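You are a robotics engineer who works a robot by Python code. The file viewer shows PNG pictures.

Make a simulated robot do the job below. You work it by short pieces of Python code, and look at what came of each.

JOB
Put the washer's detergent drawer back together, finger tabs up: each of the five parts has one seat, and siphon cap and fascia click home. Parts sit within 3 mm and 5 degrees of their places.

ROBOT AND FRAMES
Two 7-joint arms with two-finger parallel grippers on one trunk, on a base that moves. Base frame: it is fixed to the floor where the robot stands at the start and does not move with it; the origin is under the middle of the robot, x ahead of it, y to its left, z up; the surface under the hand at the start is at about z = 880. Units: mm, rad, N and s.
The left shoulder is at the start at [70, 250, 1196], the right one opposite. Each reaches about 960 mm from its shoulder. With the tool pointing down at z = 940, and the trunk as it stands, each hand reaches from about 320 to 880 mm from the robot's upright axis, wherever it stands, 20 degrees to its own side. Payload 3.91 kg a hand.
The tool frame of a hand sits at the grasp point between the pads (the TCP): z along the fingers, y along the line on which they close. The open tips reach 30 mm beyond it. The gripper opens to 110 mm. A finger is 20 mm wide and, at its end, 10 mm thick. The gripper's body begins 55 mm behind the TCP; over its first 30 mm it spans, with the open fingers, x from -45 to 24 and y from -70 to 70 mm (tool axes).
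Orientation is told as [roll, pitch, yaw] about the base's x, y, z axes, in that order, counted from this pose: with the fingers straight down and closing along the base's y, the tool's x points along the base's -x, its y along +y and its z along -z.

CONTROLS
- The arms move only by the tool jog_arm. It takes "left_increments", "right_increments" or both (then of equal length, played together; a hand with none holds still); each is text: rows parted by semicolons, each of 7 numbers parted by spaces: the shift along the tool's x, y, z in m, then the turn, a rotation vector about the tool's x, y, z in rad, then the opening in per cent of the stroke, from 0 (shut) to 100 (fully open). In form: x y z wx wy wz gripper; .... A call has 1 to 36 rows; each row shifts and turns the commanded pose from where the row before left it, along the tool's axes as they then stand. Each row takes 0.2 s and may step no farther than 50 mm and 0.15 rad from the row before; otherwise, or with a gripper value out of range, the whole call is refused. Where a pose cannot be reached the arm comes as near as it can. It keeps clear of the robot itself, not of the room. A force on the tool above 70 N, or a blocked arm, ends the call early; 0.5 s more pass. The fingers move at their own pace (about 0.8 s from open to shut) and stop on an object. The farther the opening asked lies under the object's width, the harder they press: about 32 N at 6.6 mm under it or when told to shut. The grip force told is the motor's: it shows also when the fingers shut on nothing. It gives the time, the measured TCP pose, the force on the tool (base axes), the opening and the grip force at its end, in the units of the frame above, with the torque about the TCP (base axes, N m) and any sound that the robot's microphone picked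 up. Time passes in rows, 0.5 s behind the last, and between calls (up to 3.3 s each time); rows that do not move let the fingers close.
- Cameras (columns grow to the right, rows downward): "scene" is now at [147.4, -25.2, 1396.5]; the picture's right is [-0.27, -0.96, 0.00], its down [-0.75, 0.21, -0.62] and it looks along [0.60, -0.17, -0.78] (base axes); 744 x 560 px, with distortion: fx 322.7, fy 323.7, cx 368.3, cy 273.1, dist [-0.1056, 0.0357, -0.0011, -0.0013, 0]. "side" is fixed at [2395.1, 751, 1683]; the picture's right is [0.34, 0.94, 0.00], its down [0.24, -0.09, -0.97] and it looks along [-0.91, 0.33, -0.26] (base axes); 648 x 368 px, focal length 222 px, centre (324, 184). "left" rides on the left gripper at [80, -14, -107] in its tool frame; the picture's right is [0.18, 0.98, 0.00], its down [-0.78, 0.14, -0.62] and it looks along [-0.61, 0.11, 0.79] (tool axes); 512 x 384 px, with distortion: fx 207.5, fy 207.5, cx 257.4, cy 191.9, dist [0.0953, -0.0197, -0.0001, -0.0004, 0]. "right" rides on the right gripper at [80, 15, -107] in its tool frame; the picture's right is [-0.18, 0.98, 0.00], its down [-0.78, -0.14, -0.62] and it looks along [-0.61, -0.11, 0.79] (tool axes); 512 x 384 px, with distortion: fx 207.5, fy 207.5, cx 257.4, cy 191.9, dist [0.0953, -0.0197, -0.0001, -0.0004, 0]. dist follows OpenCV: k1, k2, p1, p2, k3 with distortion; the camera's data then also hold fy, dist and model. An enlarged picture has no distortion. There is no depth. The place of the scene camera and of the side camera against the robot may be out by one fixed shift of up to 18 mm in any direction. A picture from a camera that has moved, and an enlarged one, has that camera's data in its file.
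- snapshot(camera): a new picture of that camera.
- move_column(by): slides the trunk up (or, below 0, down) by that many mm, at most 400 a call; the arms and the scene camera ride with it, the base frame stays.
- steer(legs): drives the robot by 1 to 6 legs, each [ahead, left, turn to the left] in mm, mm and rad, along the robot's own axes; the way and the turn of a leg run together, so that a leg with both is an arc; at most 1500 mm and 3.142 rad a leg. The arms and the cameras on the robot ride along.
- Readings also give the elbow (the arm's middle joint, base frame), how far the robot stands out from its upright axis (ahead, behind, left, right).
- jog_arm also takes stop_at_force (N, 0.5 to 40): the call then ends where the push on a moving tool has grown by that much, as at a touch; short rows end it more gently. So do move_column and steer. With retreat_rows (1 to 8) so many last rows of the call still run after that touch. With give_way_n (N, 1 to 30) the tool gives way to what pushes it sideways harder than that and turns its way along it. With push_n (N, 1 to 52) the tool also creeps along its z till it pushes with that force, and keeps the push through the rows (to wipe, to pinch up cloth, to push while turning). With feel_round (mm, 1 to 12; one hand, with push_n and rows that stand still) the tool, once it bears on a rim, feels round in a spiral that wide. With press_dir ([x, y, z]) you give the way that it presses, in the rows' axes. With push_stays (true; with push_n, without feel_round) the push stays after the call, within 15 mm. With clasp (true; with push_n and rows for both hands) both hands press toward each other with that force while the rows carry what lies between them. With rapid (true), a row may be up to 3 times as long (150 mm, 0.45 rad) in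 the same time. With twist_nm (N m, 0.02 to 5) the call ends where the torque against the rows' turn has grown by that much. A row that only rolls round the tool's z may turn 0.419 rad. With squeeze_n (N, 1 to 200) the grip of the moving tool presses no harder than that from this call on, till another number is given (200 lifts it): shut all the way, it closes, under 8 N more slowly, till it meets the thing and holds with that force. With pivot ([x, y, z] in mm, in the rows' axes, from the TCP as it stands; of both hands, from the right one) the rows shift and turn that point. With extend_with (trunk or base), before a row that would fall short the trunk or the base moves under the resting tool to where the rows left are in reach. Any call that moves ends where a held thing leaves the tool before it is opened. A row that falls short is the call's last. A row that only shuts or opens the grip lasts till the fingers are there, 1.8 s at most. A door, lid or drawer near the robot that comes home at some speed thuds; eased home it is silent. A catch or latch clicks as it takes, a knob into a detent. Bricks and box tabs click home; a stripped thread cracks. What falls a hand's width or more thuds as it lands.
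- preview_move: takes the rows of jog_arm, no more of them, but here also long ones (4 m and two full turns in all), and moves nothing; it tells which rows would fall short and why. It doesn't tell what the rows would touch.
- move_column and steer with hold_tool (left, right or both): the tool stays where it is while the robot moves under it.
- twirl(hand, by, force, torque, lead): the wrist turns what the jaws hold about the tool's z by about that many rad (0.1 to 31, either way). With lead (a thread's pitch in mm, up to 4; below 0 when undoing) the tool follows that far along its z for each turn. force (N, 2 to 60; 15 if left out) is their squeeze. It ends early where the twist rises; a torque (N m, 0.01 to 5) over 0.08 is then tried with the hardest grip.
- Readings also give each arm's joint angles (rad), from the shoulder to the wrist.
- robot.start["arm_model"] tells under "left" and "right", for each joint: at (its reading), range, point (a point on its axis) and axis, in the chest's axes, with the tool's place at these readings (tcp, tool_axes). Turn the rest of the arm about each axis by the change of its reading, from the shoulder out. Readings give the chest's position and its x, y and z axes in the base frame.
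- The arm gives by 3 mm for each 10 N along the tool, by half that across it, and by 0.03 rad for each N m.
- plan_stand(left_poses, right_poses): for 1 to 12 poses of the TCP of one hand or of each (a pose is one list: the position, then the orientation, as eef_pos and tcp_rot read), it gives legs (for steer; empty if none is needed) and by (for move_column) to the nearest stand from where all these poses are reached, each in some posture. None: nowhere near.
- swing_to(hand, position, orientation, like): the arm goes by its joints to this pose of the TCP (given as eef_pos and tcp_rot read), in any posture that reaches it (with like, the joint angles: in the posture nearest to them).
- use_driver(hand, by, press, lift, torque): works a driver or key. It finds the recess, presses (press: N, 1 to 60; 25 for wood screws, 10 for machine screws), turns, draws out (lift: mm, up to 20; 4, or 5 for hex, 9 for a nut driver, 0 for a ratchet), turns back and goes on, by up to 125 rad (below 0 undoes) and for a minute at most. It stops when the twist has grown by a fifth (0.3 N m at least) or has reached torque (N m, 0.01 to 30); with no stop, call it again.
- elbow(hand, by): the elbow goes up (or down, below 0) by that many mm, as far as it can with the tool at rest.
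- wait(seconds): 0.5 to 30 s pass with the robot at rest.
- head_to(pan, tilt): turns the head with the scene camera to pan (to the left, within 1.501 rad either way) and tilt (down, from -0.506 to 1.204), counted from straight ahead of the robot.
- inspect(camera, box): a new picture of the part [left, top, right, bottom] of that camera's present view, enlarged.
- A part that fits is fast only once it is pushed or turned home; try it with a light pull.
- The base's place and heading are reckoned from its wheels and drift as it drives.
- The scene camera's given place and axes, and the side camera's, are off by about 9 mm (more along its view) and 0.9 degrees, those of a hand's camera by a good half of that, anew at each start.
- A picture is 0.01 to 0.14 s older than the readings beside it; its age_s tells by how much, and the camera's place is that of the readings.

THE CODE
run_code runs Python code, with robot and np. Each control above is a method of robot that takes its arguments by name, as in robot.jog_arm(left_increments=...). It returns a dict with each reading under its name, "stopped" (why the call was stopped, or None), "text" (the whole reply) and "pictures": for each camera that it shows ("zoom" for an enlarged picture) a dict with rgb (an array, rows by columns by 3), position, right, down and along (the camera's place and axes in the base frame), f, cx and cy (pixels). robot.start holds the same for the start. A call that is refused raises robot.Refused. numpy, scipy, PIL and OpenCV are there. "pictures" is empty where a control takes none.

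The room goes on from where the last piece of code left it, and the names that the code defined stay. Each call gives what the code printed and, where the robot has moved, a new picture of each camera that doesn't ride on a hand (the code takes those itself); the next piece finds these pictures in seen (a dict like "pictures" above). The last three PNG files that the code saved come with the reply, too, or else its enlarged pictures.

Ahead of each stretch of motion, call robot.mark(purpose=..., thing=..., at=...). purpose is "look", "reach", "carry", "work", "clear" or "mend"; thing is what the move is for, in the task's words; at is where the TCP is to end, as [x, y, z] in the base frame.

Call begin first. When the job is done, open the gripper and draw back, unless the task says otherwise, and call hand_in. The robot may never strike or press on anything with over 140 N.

Request:
begin()

```text
The code runs in /workdir/runs/start0.
time_s: 0.0
left_eef_pos: [625.8, 277.2, 1140.2]
left_tcp_rot: [-0.001, -0.002, 0.002]
left_force: [0.2, 0.0, 0.3]
left_moment: [0.0, 0.02, 0.03]
left_gripper_width: 110.1
left_gripper_force: 0.1
left_joint angles: [1.477, 0.742, -1.065, 1.59, 1.501, -2.012, 0.817]
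left_elbow: [376.8, 507.2, 1177.4]
right_eef_pos: [398.3, -144.2, 1163.7]
right_tcp_rot: [0.001, 0.002, 0.001]
right_force: [-0.1, -0.9, 0.2]
right_moment: [-0.03, 0.01, -0.01]
right_gripper_width: 109.9
right_gripper_force: 0.0
right_joint angles: [1.532, 0.649, -1.011, 2.231, -1.25, 2.007, -1.497]
right_elbow: [400.6, -477.8, 1194.2]
trunk travel left (down, up): [-631.0, 309.0]
robot x, y, heading: [0.3, -0.8, -0.002]
stands out: [683.0, 290.0, 593.0, 560.0]
chest position: [5.1, 1.1, 1195.7]
chest axes: [[1.0, 0.0, -0.004], [0.0, 1.0, -0.0003], [0.004, 0.0003, 1.0]]
head pan, tilt: [-0.272, 0.892]
at 0 s; pictures: scene, side
```

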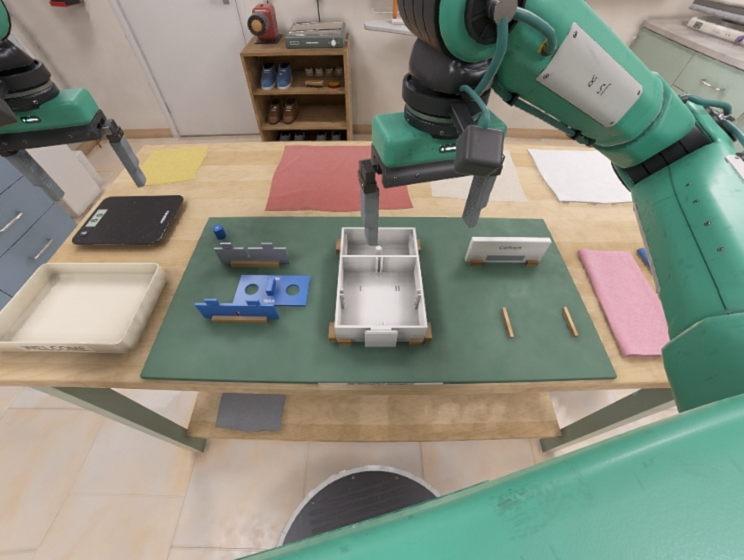

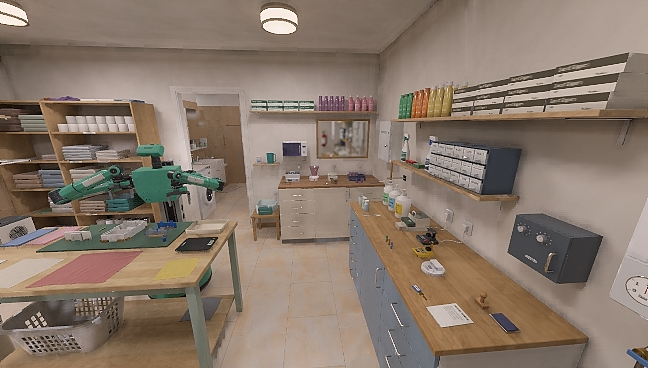

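```python
from PIL import Image
import cv2
print(robot.start.keys())
print({k:v for k,v in robot.start['pictures']['scene'].items() if k!='rgb'})
def save(p,name):
    Image.fromarray(p['rgb']).save(name)
Z={}
for n,b in dict(dr=[310,215,450,360],lp=[180,210,330,335],rp=[450,220,600,350]).items():
    r=robot.inspect(camera='scene',box=b)
    Z[n]=r['pictures']['zoom']; save(Z[n],n+'.png')
    print({k:v for k,v in Z[n].items() if k!='rgb'},Z[n]['rgb'].shape)
```

```text
dict_keys(['stopped', 'text', 'time_s', 'left_eef_pos', 'left_tcp_rot', 'left_force', 'left_moment', 'left_gripper_width', 'left_gripper_force', 'left_joint angles', 'left_elbow', 'right_eef_pos', 'right_tcp_rot', 'right_force', 'right_moment', 'right_gripper_width', 'right_gripper_force', 'right_joint angles', 'right_elbow', 'trunk travel left (down, up)', 'robot x, y, heading', 'stands out', 'chest position', 'chest axes', 'head pan, tilt', 'pictures', 'arm_model'])
{'position': array([ 147.4,  -25.2, 1396.5]), 'right': array([-0.2697, -0.9629,  0.0014]), 'down': array([-0.752 ,  0.2097, -0.6249]), 'along': array([ 0.6015, -0.1696, -0.7807]), 'f': 322.7, 'cx': 368.3, 'cy': 273.1, 'fy': 323.7, 'dist': array([-0.1056,  0.0357, -0.0011, -0.0013,  0.    ]), 'model': 'radial', 'age_s': 0.09}
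{'position': array([ 147.4,  -25.2, 1396.5]), 'right': array([-0.2697, -0.9629,  0.0014]), 'down': array([-0.752 ,  0.2097, -0.6249]), 'along': array([ 0.6015, -0.1696, -0.7807]), 'f': 1242.6, 'cx': 325.3, 'cy': 225.2, 'age_s': 0.09} (564, 744, 3)
{'position': array([ 147.4,  -25.2, 1396.5]), 'right': array([-0.2697, -0.9629,  0.0014]), 'down': array([-0.752 ,  0.2097, -0.6249]), 'along': array([ 0.6015, -0.1696, -0.7807]), 'f': 1409.8, 'cx': 881.9, 'cy': 284.0, 'age_s': 0.09} (564, 744, 3)
{'position': array([ 147.4,  -25.2, 1396.5]), 'right': array([-0.2697, -0.9629,  0.0014]), 'down': array([-0.752 ,  0.2097, -0.6249]), 'along': array([ 0.6015, -0.1696, -0.7807]), 'f': 1328.7, 'cx': -303.4, 'cy': 229.0, 'age_s': 0.09} (564, 744, 3)
at 0 s; pictures: dr.png, lp.png, rp.png
```

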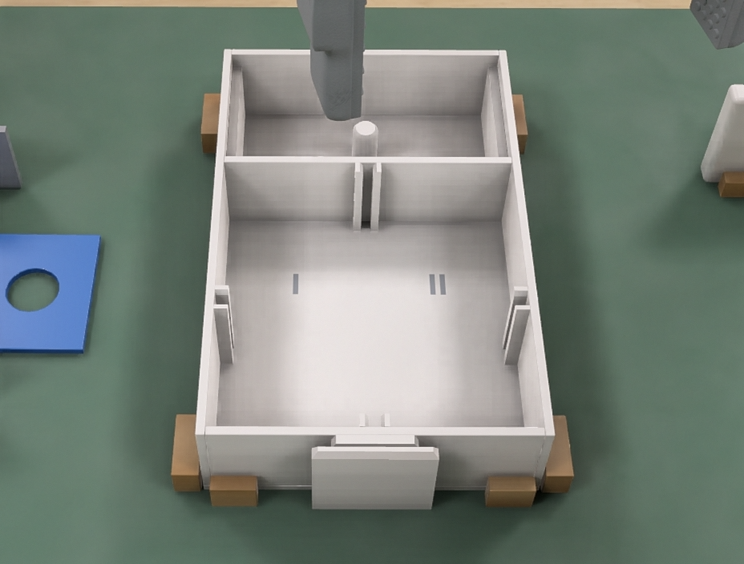

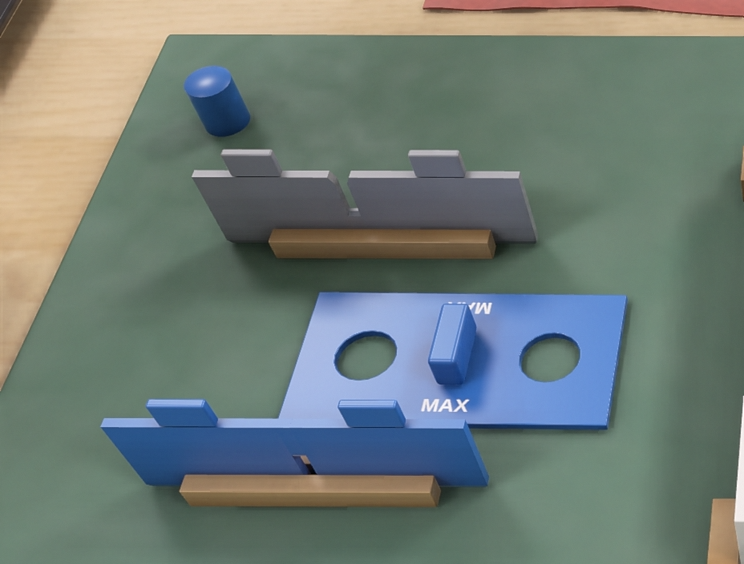

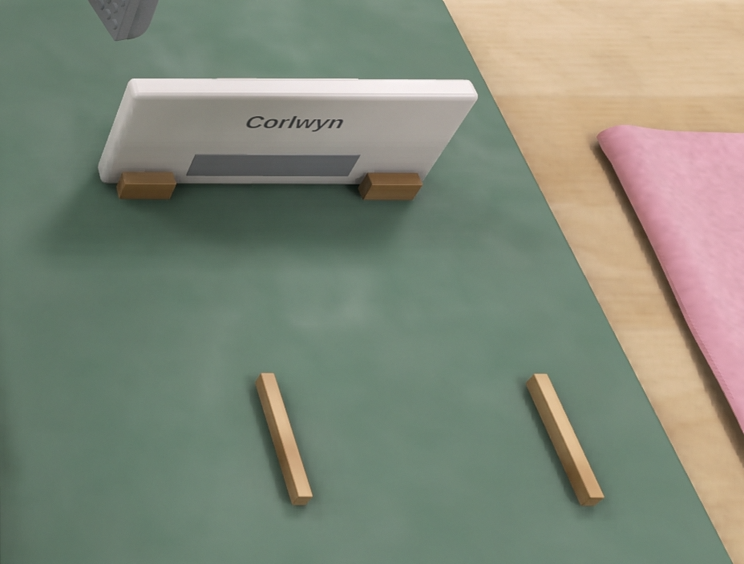

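```python
S={}
for c in ['left','right']:
    r=robot.snapshot(camera=c); S[c]=r['pictures'][c]
    Image.fromarray(S[c]['rgb']).resize((1024,768),Image.LANCZOS).save(c+'.png')
    print({k:v for k,v in S[c].items() if k!='rgb'})
print(robot.start['arm_model'])
```

```text
{'position': array([ 545.9,  261.3, 1248.9]), 'right': array([-0.179 ,  0.9838, -0.    ]), 'down': array([0.7769, 0.1413, 0.6135]), 'along': array([ 0.6037,  0.1098, -0.7897]), 'f': 207.5, 'cx': 257.4, 'cy': 191.9, 'fy': 207.5, 'dist': array([ 0.0953, -0.0197, -0.0001, -0.0004,  0.    ]), 'model': 'radial', 'age_s': 0.112}
{'position': array([ 319.3, -129.7, 1270.9]), 'right': array([1.791e-01, 9.838e-01, 2.000e-04]), 'down': array([ 0.7759, -0.1413,  0.6149]), 'along': array([ 0.605 , -0.11  , -0.7886]), 'f': 207.5, 'cx': 257.4, 'cy': 191.9, 'fy': 207.5, 'dist': array([ 0.0953, -0.0197, -0.0001, -0.0004,  0.    ]), 'model': 'radial', 'age_s': 0.091}
{'left': {'at': [1.47655, 0.74107, -1.06395, 1.59069, 1.50081, -2.01219, 0.81647], 'range': [[-1.15192, 2.96706], [-0.40143, 2.56563], [-2.56563, 2.56563], [0.03491, 2.51327], [-2.86234, 2.86234], [-2.00713, 2.00713], [-3.00197, 3.00197]], 'point': [[65.2, 174.0, 0.7], [65.2, 249.6, 0.7], [153.4, 330.6, -7.3], [371.7, 506.7, -17.3], [459.7, 442.0, 32.6], [614.9, 276.4, 141.1], [615.3, 276.4, 86.1]], 'axis': [[0.0, -1.0, -0.0003], [0.0902, -0.0003, 0.9959], [-0.7348, -0.6751, 0.0663], [0.2474, -0.3578, -0.9004], [-0.6169, 0.6584, -0.4312], [-0.728, -0.6856, -0.0054], [-0.0069, -0.0005, 1.0]], 'slides': [False, False, False, False, False, False, False], 'tcp': [616.2, 276.5, -48.9], 'tool_axes': [[-1.0, -0.001, -0.0069], [-0.001, 1.0, 0.0005], [0.0069, 0.0005, -1.0]]}, 'right': {'at': [1.53205, 0.64874, -1.01037, 2.23053, -1.24966, 2.00783, -1.49784], 'range':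 [[-1.15192, 2.96706], [-0.40143, 2.56563], [-2.56563, 2.56563], [0.03491, 2.51327], [-2.86234, 2.86234], [-2.00713, 2.00713], [-3.00197, 3.00197]], 'point': [[65.2, -174.8, 0.5], [65.2, -250.4, 0.5], [160.8, -322.9, -2.8], [394.3, -478.6, -0.4], [405.2, -372.9, 55.6], [387.8, -145.6, 162.0], [388.2, -145.5, 107.0]], 'axis': [[0.0, -1.0, -0.0003], [-0.0348, 0.0003, -0.9994], [0.7963, -0.6042, -0.0279], [-0.2915, -0.4238, 0.8575], [-0.0692, 0.9035, 0.423], [-0.9973, -0.0731, -0.0071], [0.0071, 0.0003, -1.0]], 'slides': [False, False, False, False, False, False, False], 'tcp': [389.2, -145.5, -28.0], 'tool_axes': [[-1.0, -0.0002, -0.0071], [-0.0002, 1.0, 0.0003], [0.0071, 0.0003, -1.0]]}}
at 0 s; pictures: left.png, right.png
```

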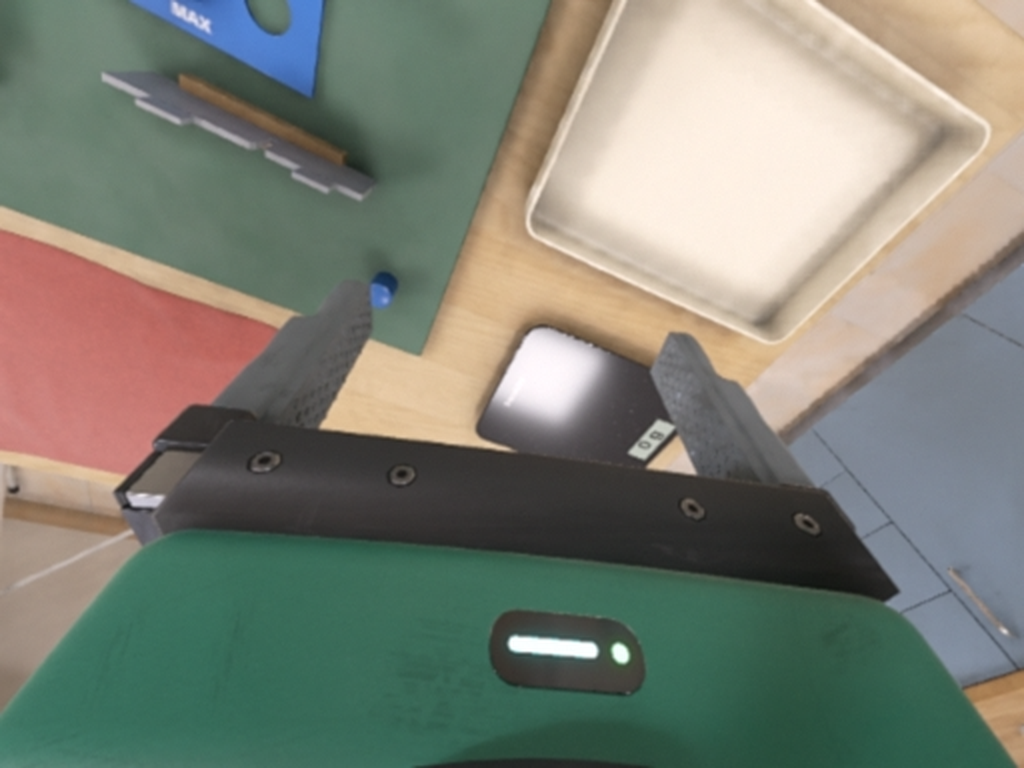

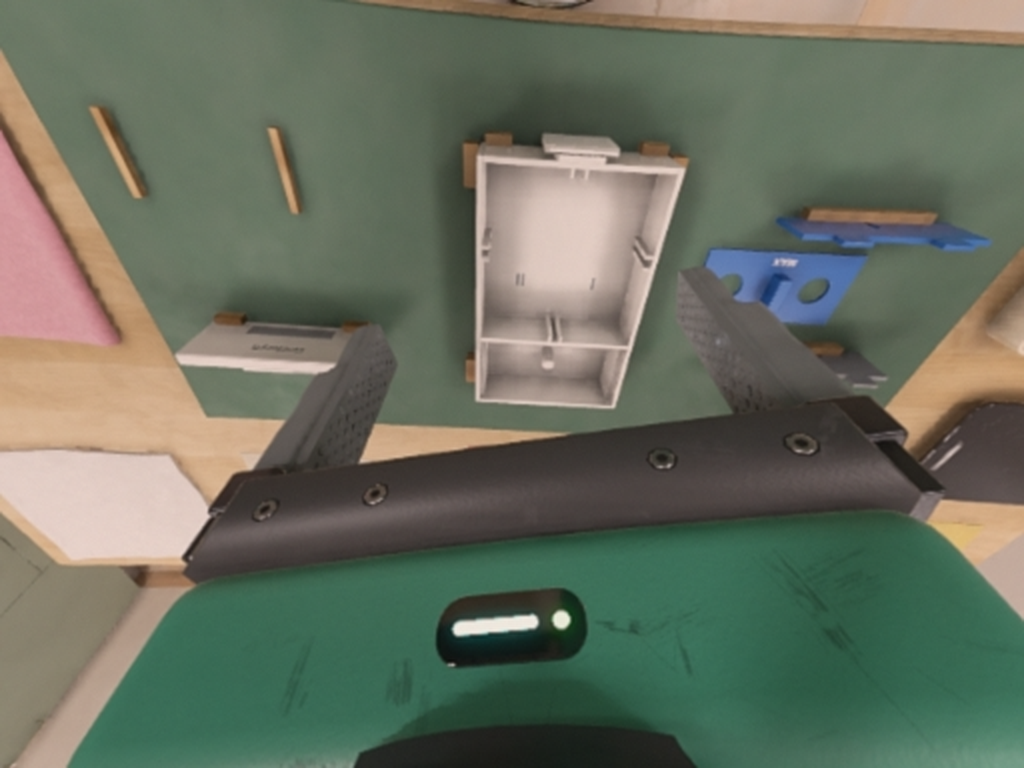

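```python
def zoom(n,cam,b):
    r=robot.inspect(camera=cam,box=b)
    Z[n]=r['pictures']['zoom']; save(Z[n],n+'.png')
    print(n,{k:v for k,v in Z[n].items() if k!='rgb'},Z[n]['rgb'].shape)
    return Z[n]
zoom('r_dr','right',[220,60,360,210])
zoom('r_fr','right',[250,55,330,115])
zoom('r_fa','right',[80,130,200,215]);
```

```text
r_dr {'position': array([ 319.3, -129.7, 1270.9]), 'right': array([1.791e-01, 9.838e-01, 2.000e-04]), 'down': array([ 0.7759, -0.1413,  0.6149]), 'along': array([ 0.605 , -0.11  , -0.7886]), 'f': 547.4, 'cx': 172.5, 'cy': 336.2, 'age_s': 0.091} (384, 512, 3)
r_fr {'position': array([ 319.3, -129.7, 1270.9]), 'right': array([1.791e-01, 9.838e-01, 2.000e-04]), 'down': array([ 0.7759, -0.1413,  0.6149]), 'along': array([ 0.605 , -0.11  , -0.7886]), 'f': 1355.5, 'cx': 47.7, 'cy': 869.5, 'age_s': 0.091} (384, 512, 3)
r_fa {'position': array([ 319.3, -129.7, 1270.9]), 'right': array([1.791e-01, 9.838e-01, 2.000e-04]), 'down': array([ 0.7759, -0.1413,  0.6149]), 'along': array([ 0.605 , -0.11  , -0.7886]), 'f': 949.3, 'cx': 769.8, 'cy': 278.9, 'age_s': 0.091} (384, 512, 3)
at 0 s; pictures: r_dr.png, r_fr.png, r_fa.png
```

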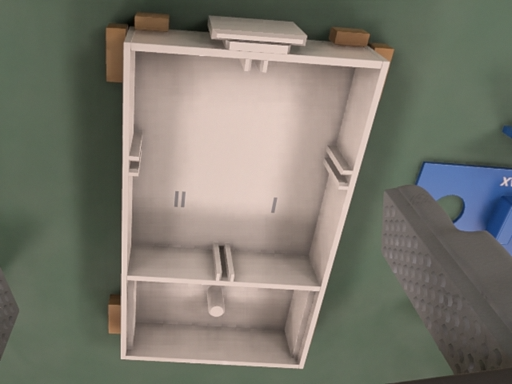

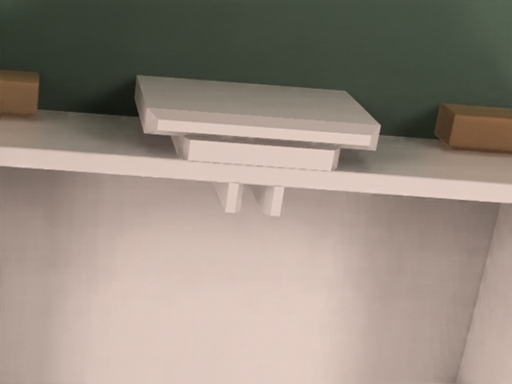

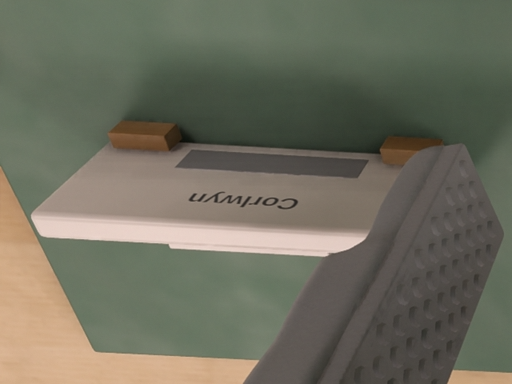

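```python
zoom('s_fr','scene',[330,280,435,358])
zoom('s_bk','scene',[330,220,435,298])
zoom('side1','side',[60,205,180,265]);
```

```text
s_fr {'position': array([ 147.4,  -25.2, 1396.5]), 'right': array([-0.2697, -0.9629,  0.0014]), 'down': array([-0.752 ,  0.2097, -0.6249]), 'along': array([ 0.6015, -0.1696, -0.7807]), 'f': 2259.5, 'cx': 270.2, 'cy': -42.2, 'age_s': 0.09} (564, 744, 3)
s_bk {'position': array([ 147.4,  -25.2, 1396.5]), 'right': array([-0.2697, -0.9629,  0.0014]), 'down': array([-0.752 ,  0.2097, -0.6249]), 'along': array([ 0.6015, -0.1696, -0.7807]), 'f': 2272.9, 'cx': 270.6, 'cy': 381.8, 'age_s': 0.09} (564, 744, 3)
side1 {'position': array([2395.1,  751. , 1683. ]), 'right': array([0.3375, 0.9413, 0.    ]), 'down': array([ 0.2405, -0.0862, -0.9668]), 'along': array([-0.9101,  0.3263, -0.2555]), 'f': 1200.3, 'cx': 1425.6, 'cy': -91.4, 'age_s': 0.096} (368, 648, 3)
at 0 s; pictures: s_fr.png, s_bk.png, side1.png
```

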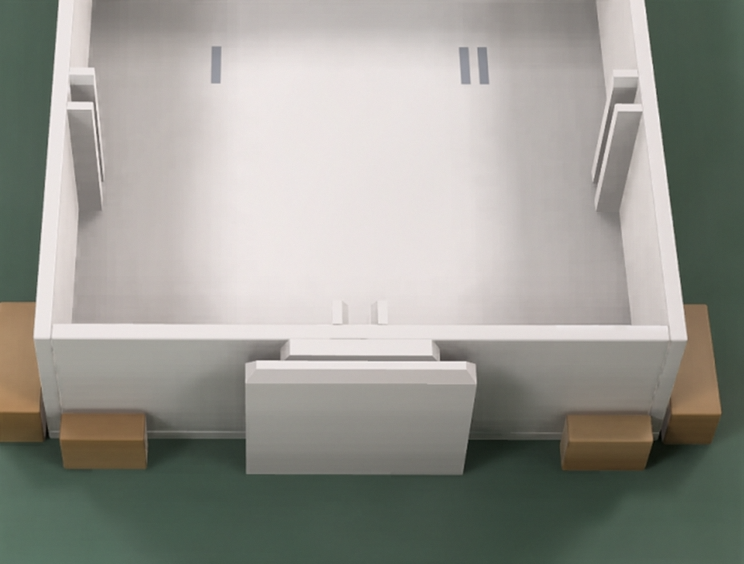

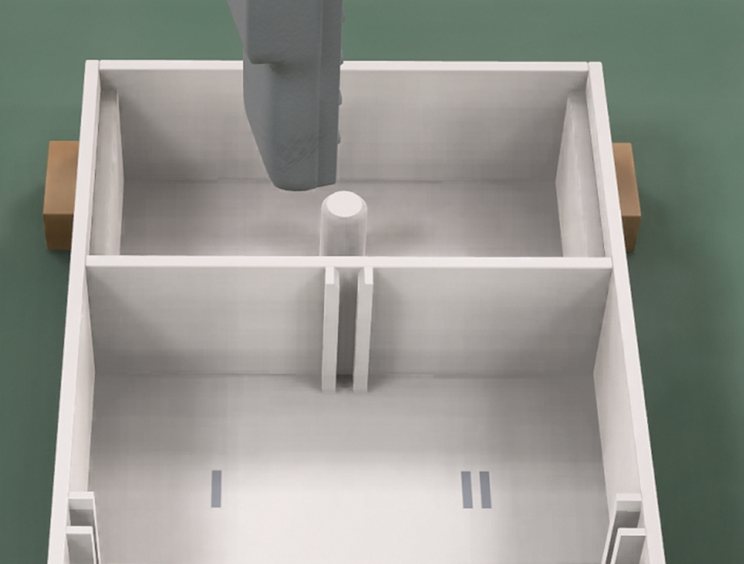

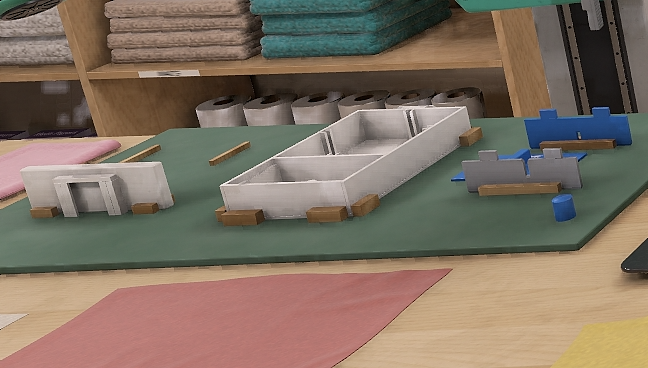

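```python
zoom('side_fa','side',[60,225,100,250])
zoom('side_lp','side',[138,219,182,249])
zoom('side_dr','side',[96,218,154,250]);
```

```text
side_fa {'position': array([2395.1,  751. , 1683. ]), 'right': array([0.3375, 0.9413, 0.    ]), 'down': array([ 0.2405, -0.0862, -0.9668]), 'along': array([-0.9101,  0.3263, -0.2555]), 'f': 3271.9, 'cx': 3915.7, 'cy': -603.5, 'age_s': 0.096} (368, 648, 3)
side_lp {'position': array([2395.1,  751. , 1683. ]), 'right': array([0.3375, 0.9413, 0.    ]), 'down': array([ 0.2405, -0.0862, -0.9668]), 'along': array([-0.9101,  0.3263, -0.2555]), 'f': 2726.6, 'cx': 2335.7, 'cy': -429.3, 'age_s': 0.096} (368, 648, 3)
side_dr {'position': array([2395.1,  751. , 1683. ]), 'right': array([0.3375, 0.9413, 0.    ]), 'down': array([ 0.2405, -0.0862, -0.9668]), 'along': array([-0.9101,  0.3263, -0.2555]), 'f': 2483.4, 'cx': 2547.3, 'cy': -374.6, 'age_s': 0.096} (368, 648, 3)
at 0 s; pictures: side_fa.png, side_lp.png, side_dr.png
```

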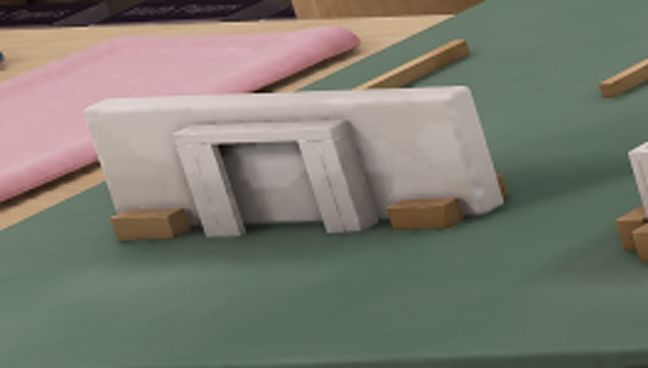

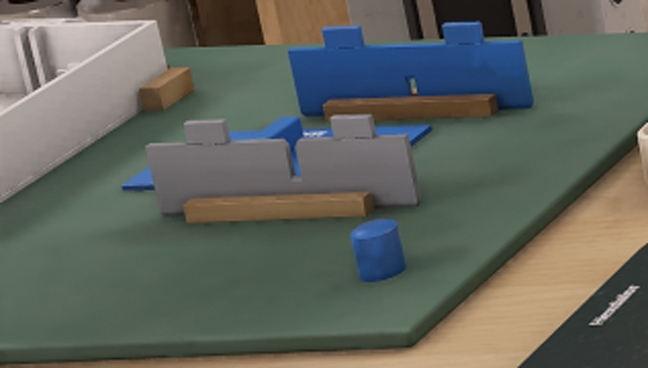

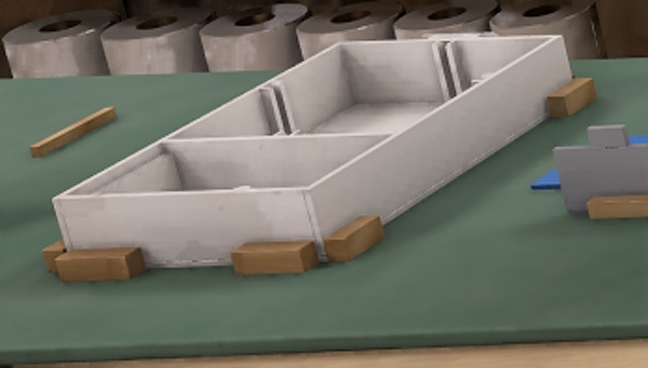

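```python
zoom('s_gr','scene',[203,212,300,280])
zoom('s_bl','scene',[190,255,315,335])
zoom('l_gr','left',[40,0,220,170]);
```

```text
s_gr {'position': array([ 147.4,  -25.2, 1396.5]), 'right': array([-0.2697, -0.9629,  0.0014]), 'down': array([-0.752 ,  0.2097, -0.6249]), 'along': array([ 0.6015, -0.1696, -0.7807]), 'f': 2367.3, 'cx': 1246.7, 'cy': 485.2, 'age_s': 0.09} (564, 744, 3)
s_bl {'position': array([ 147.4,  -25.2, 1396.5]), 'right': array([-0.2697, -0.9629,  0.0014]), 'down': array([-0.752 ,  0.2097, -0.6249]), 'along': array([ 0.6015, -0.1696, -0.7807]), 'f': 1835.4, 'cx': 1047.6, 'cy': 152.7, 'age_s': 0.09} (564, 744, 3)
l_gr {'position': array([ 545.9,  261.3, 1248.9]), 'right': array([-0.179 ,  0.9838, -0.    ]), 'down': array([0.7769, 0.1413, 0.6135]), 'along': array([ 0.6037,  0.1098, -0.7897]), 'f': 497.4, 'cx': 540.5, 'cy': 432.7, 'age_s': 0.112} (384, 512, 3)
at 0 s; pictures: s_gr.png, s_bl.png, l_gr.png
```

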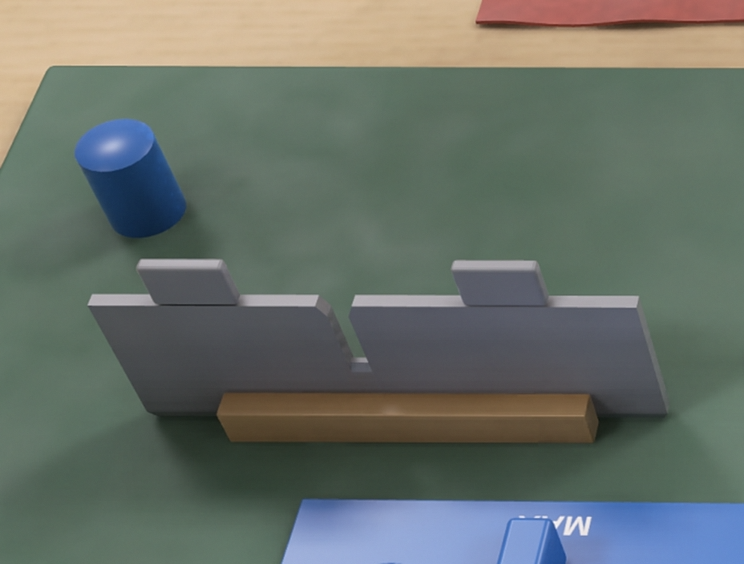

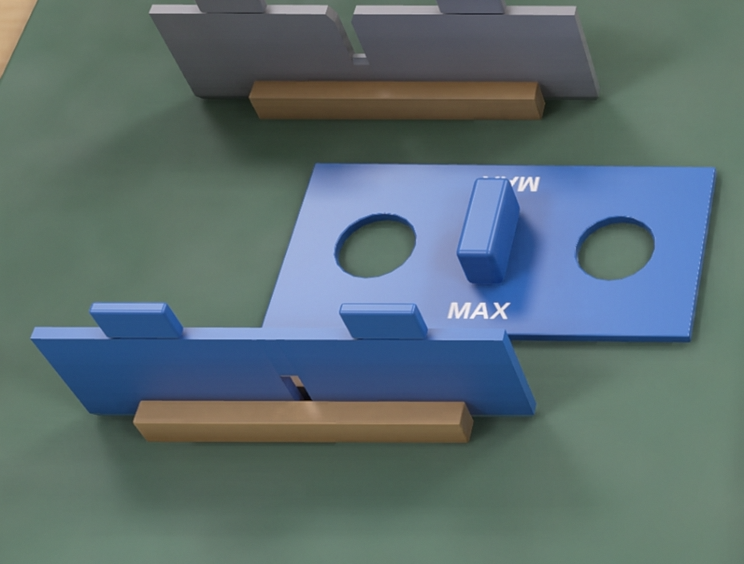

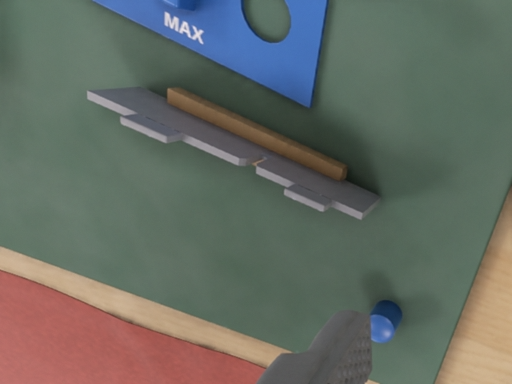

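```python
from scipy.spatial.transform import Rotation as Rot
from scipy.optimize import least_squares
np.set_printoptions(precision=2,suppress=True,linewidth=150)
def camR(p):
    M=np.array([p['right'],p['down'],p['along']]).T
    u,s,vt=np.linalg.svd(M); return u@vt
def ray(p,uv):
    d=camR(p)@np.array([(uv[0]-p['cx'])/p['f'],(uv[1]-p['cy'])/p['f'],1.0]); return np.array(p['position'],float),d/np.linalg.norm(d)
def onz(p,uv,z):
    o,d=ray(p,uv); return o+d*(z-o[2])/d[2]
def tri(obs):
    A=np.zeros((3,3));b=np.zeros(3);L=[]
    for p,uv in obs:
        o,d=ray(p,uv);M=np.eye(3)-np.outer(d,d);A+=M;b+=M@o;L.append((o,M))
    X=np.linalg.solve(A,b); return X,[round(float(np.linalg.norm(M@(X-o))),1) for o,M in L]
OBS={
'dBL':[('s_bk',(86,60)),('r_dr',(303,368)),('side_dr',(310,190))],
'dBR':[('s_bk',(601,62)),('r_dr',(121,358)),('side_dr',(53,198))],
'dFL':[('s_fr',(34,338)),('r_dr',(389,62)),('side_dr',(561,36))],
'dFR':[('s_fr',(686,341)),('r_dr',(124,42)),('side_dr',(339,42))],
'post':[('s_bk',(344,204)),('r_dr',(216,310))],
'I':[('s_fr',(216,65)),('r_dr',(274.5,205))],
'II':[('s_fr',(473.5,66)),('r_dr',(180,199))],
'gL':[('s_gr',(91,295)),('l_gr',(361,219)),('side_lp',(410,135))],
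'gR':[('s_gr',(638,296)),('l_gr',(87,98)),('side_lp',(146,145))],
'cap':[('s_gr',(115,145)),('l_gr',(379,329)),('side_lp',(375,229))],
}
for k,o in OBS.items():
    print(k,*tri([(Z[n],uv) for n,uv in o]), '| 2:',*tri([(Z[n],uv) for n,uv in o[:2]]))
```

```text
dBL [609.01 -88.74 954.81] [13.5, 7.8, 7.0] | 2: [ 550.26  -91.24 1017.02] [2.0, 2.0]
dBR [ 572.58 -226.68  955.34] [13.6, 11.2, 3.4] | 2: [ 490.7  -192.94 1049.44] [7.3, 7.3]
dFL [397.98 -31.29 956.  ] [10.6, 4.0, 9.6] | 2: [393.29 -38.19 972.08] [5.3, 5.3]
dFR [ 361.1  -168.38  958.03] [11.3, 7.9, 6.0] | 2: [ 361.4  -170.67  961.08] [9.3, 9.3]
post [ 504.89 -140.44 1002.01] [5.3, 5.3] | 2: [ 504.89 -140.44 1002.01] [5.3, 5.3]
I [467.75 -97.01 951.85] [6.3, 6.3] | 2: [467.75 -97.01 951.85] [6.3, 6.3]
II [ 453.29 -156.04  949.4 ] [8.4, 8.4] | 2: [ 453.29 -156.04  949.4 ] [8.4, 8.4]
gL [638.07 167.87 947.11] [17.7, 6.8, 13.6] | 2: [653.87 161.67 923.71] [6.4, 6.4]
gR [601.19  28.93 945.82] [16.4, 10.7, 12.5] | 2: [615.57  17.11 922.63] [4.9, 4.9]
cap [718.12 170.22 927.64] [17.9, 7.9, 12.0] | 2: [742.12 165.13 899.36] [6.7, 6.7]
at 0 s; pictures: none, as the robot has not moved
```

```python
zoom('s_g1','scene',[330,283,358,313])
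zoom('s_g2','scene',[364,243,396,277])
zoom('s_g3','scene',[358,318,404,352]);
```

```text
s_g1 {'position': array([ 147.4,  -25.2, 1396.5]), 'right': array([-0.27, -0.96,  0.  ]), 'down': array([-0.75,  0.21, -0.62]), 'along': array([ 0.6 , -0.17, -0.78]), 'f': 4620.2, 'cx': 720.8, 'cy': -73.9, 'age_s': 0.09} (564, 744, 3)
s_g2 {'position': array([ 147.4,  -25.2, 1396.5]), 'right': array([-0.27, -0.96,  0.  ]), 'down': array([-0.75,  0.21, -0.62]), 'along': array([ 0.6 , -0.17, -0.78]), 'f': 4620.2, 'cx': 203.9, 'cy': 469.4, 'age_s': 0.09} (564, 744, 3)
s_g3 {'position': array([ 147.4,  -25.2, 1396.5]), 'right': array([-0.27, -0.96,  0.  ]), 'down': array([-0.75,  0.21, -0.62]), 'along': array([ 0.6 , -0.17, -0.78]), 'f': 4620.2, 'cx': 187.8, 'cy': -607.5, 'age_s': 0.09} (564, 744, 3)
at 0 s; pictures: s_g1.png, s_g2.png, s_g3.png
```

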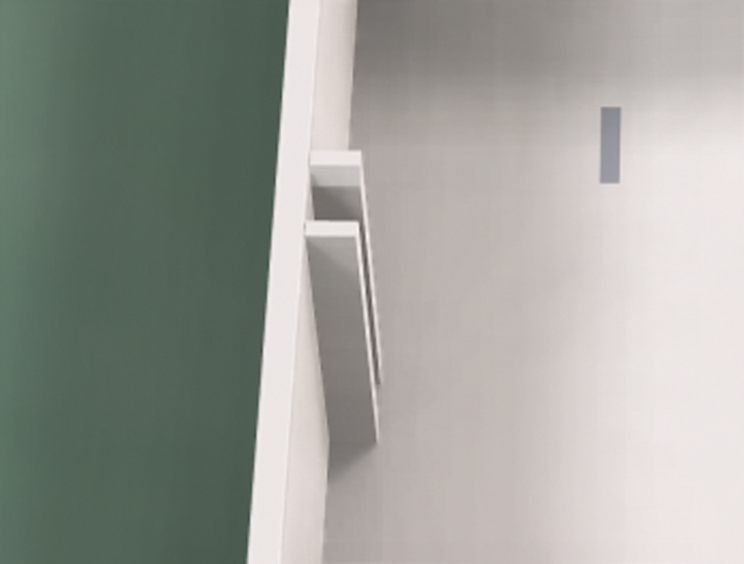

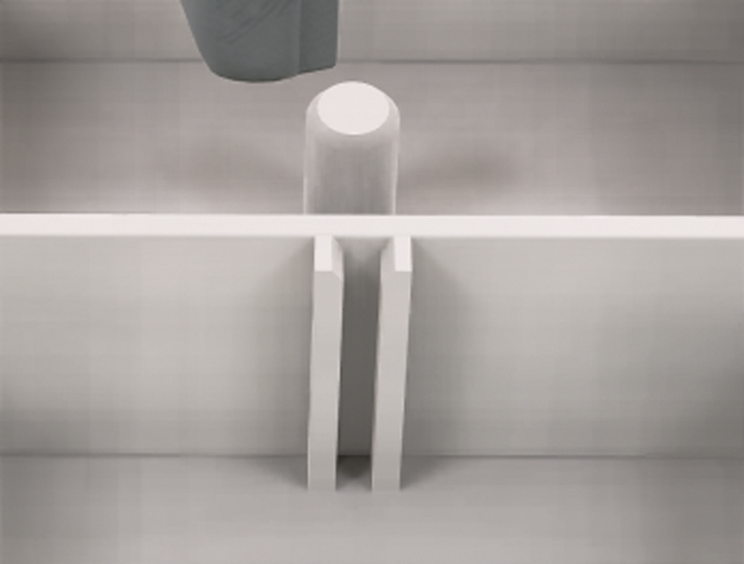

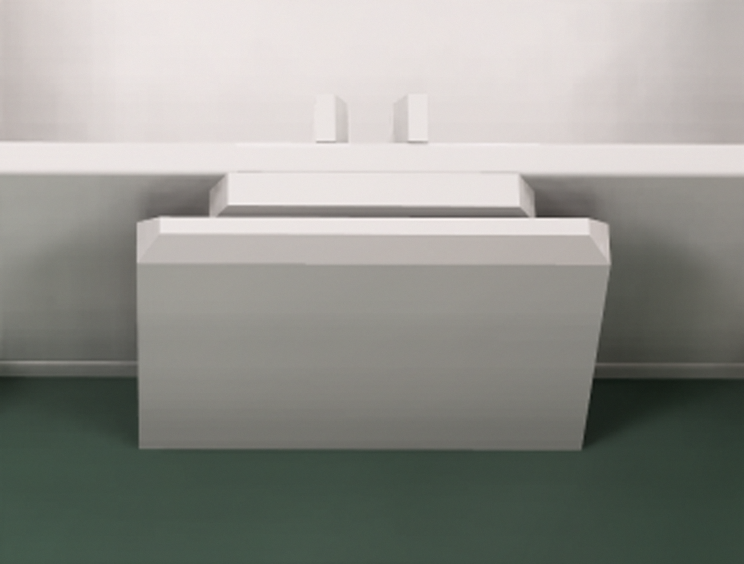

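```python
P=dict(zm=888,mt=8, Dx=385,Dy=-95,Dt=-0.265,L=220,W=142,H=52,t=3,am=150,fl=3,ag=72,ap=185,hp=30,gd=6,gw=6,
 Tw=27,Td=12,Th=48,Tc=3,Tb=6,Tn=18,
 Gx=625,Gy=95,Gt=-0.265,GL=72,GH=46,Gth=2,Gs=7,Gt1=45,Gt2=-35,Gtw=11,Gth2=12,
 Bx=470,By=130,Bt=-0.265,BL=67,BH=46,Bth=2,Bt1=35,Btw=11,Bth2=12,
 Cx=530,Cy=80,Ct=-0.265,CL=67,CW=33,Cth=3,Ckl=18,Ckw=5,Ckh=22,Cho=38,
 Kx=720,Ky=168,KH=28,
 Fx=490,Fy=-370,Ft=-0.265,FL=80,FH=62,Fth=10,Fcw=33,Fcd=10,Fch=54,Fiw=19,
 mx=790,my=190)
PR={'tab':(lambda p:(p['zm']-p['mt']-880)/3.)}
CAMS=['scene','side','left','right']
for c in CAMS:
    for i in range(6): P[f'{c}{i}']=0.0
def fr(p,k,a,b,c):
    t=p[k+'t']; return np.array([p[k+'x']+a*np.cos(t)-b*np.sin(t),p[k+'y']+a*np.sin(t)+b*np.cos(t),p['zm']+c])
_cc={}
def pt(p,e):
    if e not in _cc: _cc[e]=compile(e,'e','eval')
    return eval(_cc[e],{'np':np,**{k:(lambda a,b,c,k=k:fr(p,k,a,b,c)) for k in 'DGBCF'},'V':lambda *a:np.array(a,float)},p)
def camof(n):
    if n.startswith('side'): return 'side'
    if n.startswith('l_'): return 'left'
    if n.startswith('r_'): return 'right'
    return 'scene'
def cpose(p,n):
    z=Z[n];c=camof(n)
    if '_R' not in z: z['_R']=camR(z)
    R=z['_R']
    return np.array(z['position'])+R@np.array([p[f'{c}{i}'] for i in range(3)]), R@Rot.from_rotvec([p[f'{c}{i}']/1000 for i in range(3,6)]).as_matrix()
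def proj(p,n,X,cp=None):
    o,R=cp or cpose(p,n); q=(np.asarray(X)-o)@R; z=Z[n]
    return np.stack([z['cx']+z['f']*q[...,0]/q[...,2],z['cy']+z['f']*q[...,1]/q[...,2]],-1)
def cray(n,uv,p=None):
    o,R=cpose(p or P,n);z=Z[n];d=R@np.array([(uv[0]-z['cx'])/z['f'],(uv[1]-z['cy'])/z['f'],1.]);return o,d/np.linalg.norm(d)
def conz(n,uv,zz):
    o,d=cray(n,uv);return o+d*(zz-o[2])/d[2]
O=[]
def add(n,lst,s=1.5):
    for e,uv in lst: O.append((n,e,np.array(uv,float),s))
add('s_bk',[('D(L,W/2,H)',(86,60)),('D(L,-W/2,H)',(601,62)),('D(ap,0,hp)',(344,204)),('D(am,W/2-t,H)',(87,266)),('D(am,-W/2+t,H)',(612,268)),('D(am+t,W/2-t,H)',(87.5,256)),('D(am+t,-W/2+t,H)',(611,258)),('D(am-gd,gw,fl)',(322,391)),('D(am-gd,-gw,fl)',(367,391))])
add('s_fr',[('D(0,W/2,H)',(34,338)),('D(0,-W/2,H)',(686,341)),('D(0,W/2,0)',(49,437)),('D(0,-W/2,0)',(659,440)),('D(ag-gw,-W/2+t+gd,H)',(616,111)),('D(ag+gw,-W/2+t+gd,H)',(613,70)),('D(ag-gw,-W/2+t+gd,fl)',(596,212))])
add('s_g1',[('D(ag-gw,W/2-t-gd,H)',(358,236)),('D(ag+gw,W/2-t-gd,H)',(361,151)),('D(ag-gw,W/2-t-gd,fl)',(378,442)),('D(ag-gw,W/2-t,H)',(305,236))],2)
add('s_g2',[('D(ap,0,hp)',(353.5,108)),('D(am-gd,gw,H)',(314,271)),('D(am-gd,-gw,H)',(412,271)),('D(am-gd,gw,fl)',(307,490)),('D(am-gd,-gw,fl)',(400,490)),('D(am,gw,H)',(315,236))],2)
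add('s_g3',[('D(t+gd,gw,H)',(315,95)),('D(t+gd,-gw,H)',(427,95)),('D(-Td,Tw,0)',(139,448)),('D(-Td,-Tw,0)',(582,450)),('D(-Td,Tw,Th)',(137,264)),('D(-Td,-Tw,Th)',(611,265)),('D(-Tb,Tw-Tc,H)',(160,217)),('D(-Tb,-Tw+Tc,H)',(588,219)),('D(0,Tn-Tc,H)',(228,173)),('D(0,-Tn+Tc,H)',(518,174))],2)
add('r_dr',[('D(L,W/2,H)',(303,368)),('D(L,-W/2,H)',(121,358)),('D(0,W/2,H)',(389,62)),('D(0,-W/2,H)',(124,42)),('D(ap,0,hp)',(216,310)),('D(am,W/2-t,H)',(321,286)),('D(am,-W/2+t,H)',(127,276))])
add('r_fr',[('D(-Td,-Tw,0)',(137,76)),('D(-Td,Tw,0)',(346,91))],2)
add('side_dr',[('D(L,W/2,H)',(310,190)),('D(L,-W/2,H)',(53,198)),('D(0,W/2,H)',(561,36)),('D(0,-W/2,H)',(339,42)),('D(L,W/2,0)',(326,262))],2.5)
add('s_gr',[('G(Gth,GL,GH)',(92,294.5)),('G(-Gth,GL,GH)',(88,305)),('G(Gth,-GL,GH)',(638.5,296.5)),('G(-Gth,-GL,GH)',(638,307)),('G(-Gth,GL,0)',(148,414)),('G(-Gth,-GL,0)',(668,416)),
 ('G(Gth,Gt1+Gtw,GH+Gth2)',(140,259)),('G(Gth,Gt1-Gtw,GH+Gth2)',(224,259)),('G(Gth,Gt2+Gtw,GH+Gth2)',(453,261)),('G(Gth,Gt2-Gtw,GH+Gth2)',(538,261)),('G(Gth,Gs,GH)',(337,295.5)),('V(Kx,Ky,zm+KH)',(115,145)),('V(mx,my,zm)',(49,66))])
add('l_gr',[('G(Gth,GL,GH)',(361,219)),('G(Gth,-GL,GH)',(87,98)),('G(-Gth,-GL,0)',(140,87)),('G(-Gth,GL,0)',(381,197)),('V(Kx,Ky,zm+KH)',(379,329)),('C(CW,CL,Cth)',(310,107))])
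add('side_lp',[('G(Gth,GL,GH)',(408,136)),('G(Gth,-GL,GH)',(146,146)),('V(Kx,Ky,zm+KH)',(375,229)),('V(Kx,Ky,zm)',(382,271)),('B(Bth,-BL,BH)',(289,47)),('B(Bth,BL,BH)',(522,41)),('B(Bth,BL,0)',(532,108)),('C(CW,-CL,Cth)',(122,185)),('V(mx,my,zm)',(410,331)),('V(mx,my,zm-mt)',(412,346))],2.5)
add('s_bl',[('B(Bth,BL,BH)',(34,327)),('B(-Bth,BL,BH)',(31,338)),('B(Bth,-BL,BH)',(506,329)),('B(-Bth,-BL,BH)',(504,340)),('B(-Bth,BL,0)',(91,414)),('B(-Bth,-BL,0)',(535,416)),
 ('B(Bth,Bt1+Btw,BH+Bth2)',(92,303)),('B(Bth,Bt1-Btw,BH+Bth2)',(170,303)),('B(Bth,-Bt1+Btw,BH+Bth2)',(340,304)),('B(Bth,-Bt1-Btw,BH+Bth2)',(418,304)),
 ('C(CW,CL,Cth)',(316,164)),('C(CW,-CL,Cth)',(715,168)),('C(-CW,-CL,Cth)',(690,337)),('C(-CW,-CL,0)',(691,342)),('C(0,Cho,Cth)',(375,245)),('C(0,-Cho,Cth)',(615,248)),
 ('C(Ckl,Ckw,Ckh)',(475,177)),('C(Ckl,-Ckw,Ckh)',(509,177)),('C(-Ckl,Ckw,Ckh)',(457,253)),('C(-Ckl,-Ckw,Ckh)',(492,254)),('C(-Ckl,Ckw,Cth)',(470,283)),('C(-Ckl,-Ckw,Cth)',(504,283))])
add('r_dr',[('C(-CW,-CL,Cth)',(424,163))])
add('rp',[('F(Fth,FL,FH)',(130,78)),('F(Fth,-FL,FH)',(473,80)),('F(0,-FL,FH)',(479,94)),('F(0,FL,0)',(99,183))],2)
add('r_fa',[('F(0,-FL,FH)',(30,215)),('F(Fth,-FL,FH)',(40,237)),('F(Fth+Fcd,-Fcw,Fch)',(170,248))],2)
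add('side_fa',[('F(Fth,-FL,FH)',(84,107)),('F(0,FL,FH)',(469,85)),('F(Fth,FL,0)',(482,217)),('F(Fth+Fcd,-Fcw,Fch)',(174,131)),('F(Fth+Fcd,Fcw,Fch)',(328,127)),('F(Fth+Fcd,-Fcw,0)',(207,237)),('F(Fth+Fcd,Fcw,0)',(361,232)),('F(Fth+Fcd,-Fiw,0)',(240,236)),('F(Fth+Fcd,Fiw,0)',(328,233)),('F(Fth,Fcw,0)',(379,223)),('F(Fth,Fcw,Fch)',(347,120))],2.5)
def solve(verbose=True):
    global COV,KEYS
    KEYS=list(P.keys()); x0=np.array([P[k] for k in KEYS],float)
    def res(x):
        p=dict(zip(KEYS,x)); r=[]; cps={}
        g={'np':np,**{k:(lambda a,b,c,k=k:fr(p,k,a,b,c)) for k in 'DGBCF'},'V':lambda *a:np.array(a,float),**EXTRA(p)}
        for n,e,uv,s in O:
            if n not in cps: cps[n]=cpose(p,n)
            if e not in _cc: _cc[e]=compile(e,'e','eval')
            r+=list((proj(p,n,eval(_cc[e],g,p),cps[n])-uv)/s)
        for c in CAMS:
            st,sr=(10,10) if c in('scene','side') else (3.5,6)
            r+=[p[f'{c}{i}']/st for i in range(3)]+[p[f'{c}{i}']/sr for i in range(3,6)]
        for f in PR.values(): r+=list(np.atleast_1d(f(p)))
        r+=list((x-x0)/300.)
        return np.array(r)
    s=least_squares(res,x0,x_scale='jac',loss='soft_l1',f_scale=2)
    P.update(zip(KEYS,s.x)); COV=np.linalg.inv(s.jac.T@s.jac); sd=np.sqrt(np.diag(COV))
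    if verbose:
        print('cost',s.cost,len(O)); print('; '.join(f'{k}={P[k]*(57.2958 if k in ("Dt","Gt","Bt","Ct","Ft") else 1):.2f}({d*(57.3 if k in ("Dt","Gt","Bt","Ct","Ft") else 1):.1f})' for k,d in zip(KEYS,sd)))
        r=res(s.x)
        for i,(n,e,uv,sg) in enumerate(O):
            if np.hypot(*r[2*i:2*i+2])>2: print('  out',n,e,r[2*i:2*i+2]*sg)
EXTRA=lambda p:{}
solve()
```

```text
cost 27.68401657680815 120
zm=890.49(2.5); mt=11.61(1.7); Dx=390.97(2.9); Dy=-98.10(2.9); Dt=-14.70(0.2); L=227.80(1.2); W=147.43(0.7); H=48.82(0.5); t=3.88(0.2); am=149.12(0.8); fl=3.22(0.5); ag=69.06(0.4); ap=188.23(3.6); hp=31.38(3.9); gd=6.03(0.2); gw=6.28(0.1); Tw=26.00(0.2); Td=9.39(0.3); Th=45.44(0.6); Tc=2.54(0.2); Tb=5.51(0.2); Tn=18.54(0.3); Gx=623.72(2.9); Gy=101.95(2.7); Gt=-14.68(0.3); GL=71.92(0.4); GH=44.58(0.5); Gth=1.69(0.2); Gs=7.47(0.4); Gt1=43.50(0.4); Gt2=-37.50(0.4); Gtw=10.92(0.2); Gth2=13.53(0.4); Bx=497.41(2.8); By=132.48(2.7); Bt=-14.74(0.3); BL=69.53(0.4); BH=44.43(0.6); Bth=1.73(0.2); Bt1=35.89(0.3); Btw=11.29(0.2); Bth2=13.16(0.5); Cx=545.16(2.8); Cy=72.69(2.7); Ct=-15.17(0.3); CL=69.13(0.4); CW=34.51(0.4); Cth=2.93(0.6); Ckl=15.16(0.3); Ckw=5.61(0.2); Ckh=20.72(0.7); Cho=40.02(0.4); Kx=724.08(3.2); Ky=174.69(2.8); KH=25.75(1.0); Fx=498.31(3.2); Fy=-394.35(3.6); Ft=-15.19(0.4); FL=79.20(0.6); FH=63.55(0.8); Fth=10.59(0.8); Fcw=33.51(0.5); Fcd=9.50(0.6); Fch=54.12(0.8); Fiw=19.27(0.8); mx=797.69(3.4); my=206.28(2.9); scene0=-12.83(3.3); scene1=0.48(3.3); scene2=5.88(3.0); scene3=-1.74(3.4); scene4=-10.02(2.6); scene5=-15.86(2.9); side0=2.27(7.7); side1=4.37(6.8); side2=4.25(8.7); side3=-8.76(3.6); side4=-4.59(3.5); side5=-0.73(1.9); left0=0.50(2.7); left1=-1.06(2.7); left2=-0.32(2.6); left3=2.71(5.4); left4=-0.11(5.1); left5=2.47(4.6); right0=-1.77(3.0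); right1=2.84(2.8); right2=-1.94(2.5); right3=-3.19(4.7); right4=-8.58(3.9); right5=6.42(3.5)
at 0 s; pictures: none, as the robot has not moved
```

```python
r=robot.snapshot(camera='right'); print(r.keys()); print(r['text'])
R0=np.array([[-1,0,0],[0,1,0],[0,0,-1.]])
def Rof(rpy): return Rot.from_euler('xyz',rpy).as_matrix()@R0
ST=dict(robot.start)
def cur(h): return np.array(ST[h+'_eef_pos'],float),Rof(ST[h+'_tcp_rot'])
CMD={h:cur(h) for h in('left','right')}
GR={'left':100.,'right':100.}
def rows_from(poses,start):
    p,R=start;out=[]
    for q,Q,g in poses:
        d=R.T@(q-p)/1000;w=Rot.from_matrix(R.T@Q).as_rotvec()
        out.append(' '.join(f'{v:.6f}' for v in(*d,*w))+f' {g:.2f}');p,R=q,Q
    return '; '.join(out)
def path(h,wps,yaw=None,g=None,vmax=42,wmax=0.14,blend=40,rot_span=(0,1),g_span=(0,1),start=None,Rt=None,nmin=2):
    p0,Ra=start or CMD[h]
    Rb=Rt if Rt is not None else (Ra if yaw is None else Rof([0,0,yaw]))
    pts=[p0]+[np.array(w,float) for w in wps]
    c=[pts[0]]
    for i in range(1,len(pts)-1):
        a,b,d=pts[i-1],pts[i],pts[i+1]
        la,ld=np.linalg.norm(a-b),np.linalg.norm(d-b)
        ra=min(blend,la*(0.5));rd=min(blend,ld*0.5)
        s=b+(a-b)/la*ra;e=b+(d-b)/ld*rd
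        for t in np.linspace(0,1,15): c.append((1-t)**2*s+2*t*(1-t)*b+t*t*e)
    c.append(pts[-1]);c=np.array(c)
    s=np.r_[0,np.cumsum(np.linalg.norm(np.diff(c,axis=0),axis=1))];Ltot=max(s[-1],1e-9)
    w=Rot.from_matrix(Rb@Ra.T).as_rotvec()
    g0=GR[h];g1=g0 if g is None else g
    def prof(t,a=0.25):
        v=1/(1-a)
        return np.where(t<a,v*t*t/(2*a),np.where(t>1-a,1-v*(1-t)**2/(2*a),v*(t-a/2)))
    for n in range(nmin,80):
        f=prof(np.arange(n+1)/n)
        fr_=np.clip((f-rot_span[0])/(rot_span[1]-rot_span[0]),0,1)
        if np.diff(f).max()*Ltot<=vmax and np.diff(fr_).max()*np.linalg.norm(w)<=wmax: break
    fg=np.clip((f-g_span[0])/(g_span[1]-g_span[0]),0,1)
    return [(np.array([np.interp(f[i]*Ltot,s,c[:,k]) for k in range(3)]),Rot.from_rotvec(w*fr_[i]).as_matrix()@Ra,g0+(g1-g0)*fg[i]) for i in range(1,n+1)]
def preview(h,poses,start=None):
    r=robot.preview_move(**{h+'_increments':rows_from(poses,start or CMD[h])}); print(len(poses),r['text']); return r
LOG=[]
def run(h,poses,**kw):
    r=robot.jog_arm(**{h+'_increments':rows_from(poses,CMD[h])},**kw)
    ST.update({k:v for k,v in r.items() if k!='pictures'}); LOG.append(r)
    GR[h]=poses[-1][2]
    CMD[h]=(poses[-1][0].copy(),poses[-1][1].copy())
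    print('rows',len(poses),'stopped:',r['stopped'],'| t',r['time_s'],'pos',r[h+'_eef_pos'],'aim',CMD[h][0],'rot',r[h+'_tcp_rot'],'F',r[h+'_force'],'M',r[h+'_moment'],'w',r[h+'_gripper_width'],r[h+'_gripper_force'])
    for l in r['text'].split('\n'):
        if not any(l.startswith(s) for s in('time_s','left_e','right_e','left_t','right_t','left_force:','right_force:','left_moment:','right_moment:','left_g','right_g','left_j','right_j','trunk','robot x','stands','chest','head')): print('  >',l)
    return r
rad=np.radians
fa=pt(P,'F(Fth/2,0,FH+30+35)');print(fa)
tg=pt(P,'D(-15,0,FH+22+55)');print(tg)
for yw in(75,-105):
    R=Rof([0,0,rad(yw)])
    preview('right',[(fa,R,30),(fa-[0,0,43],R,30),(fa+[0,0,20],R,30),(tg,R,30),(tg-[0,0,55],R,30)])
```

```text
dict_keys(['stopped', 'text', 'taken', 'pictures'])
taken
[ 503.42 -395.73 1019.05]
[ 376.47  -94.29 1031.05]
5 right hand would fall short: row 1, 2, 3, 4 (row 1: joint 7 at its end (1 is at the shoulder); short by 103.0 mm and 0.436 rad; another posture of the arm reaches the last pose; with extend_with the robot looks for a place from which the rows are in reach)
5 every row is in reach
at 0 s; pictures: scene, side
```

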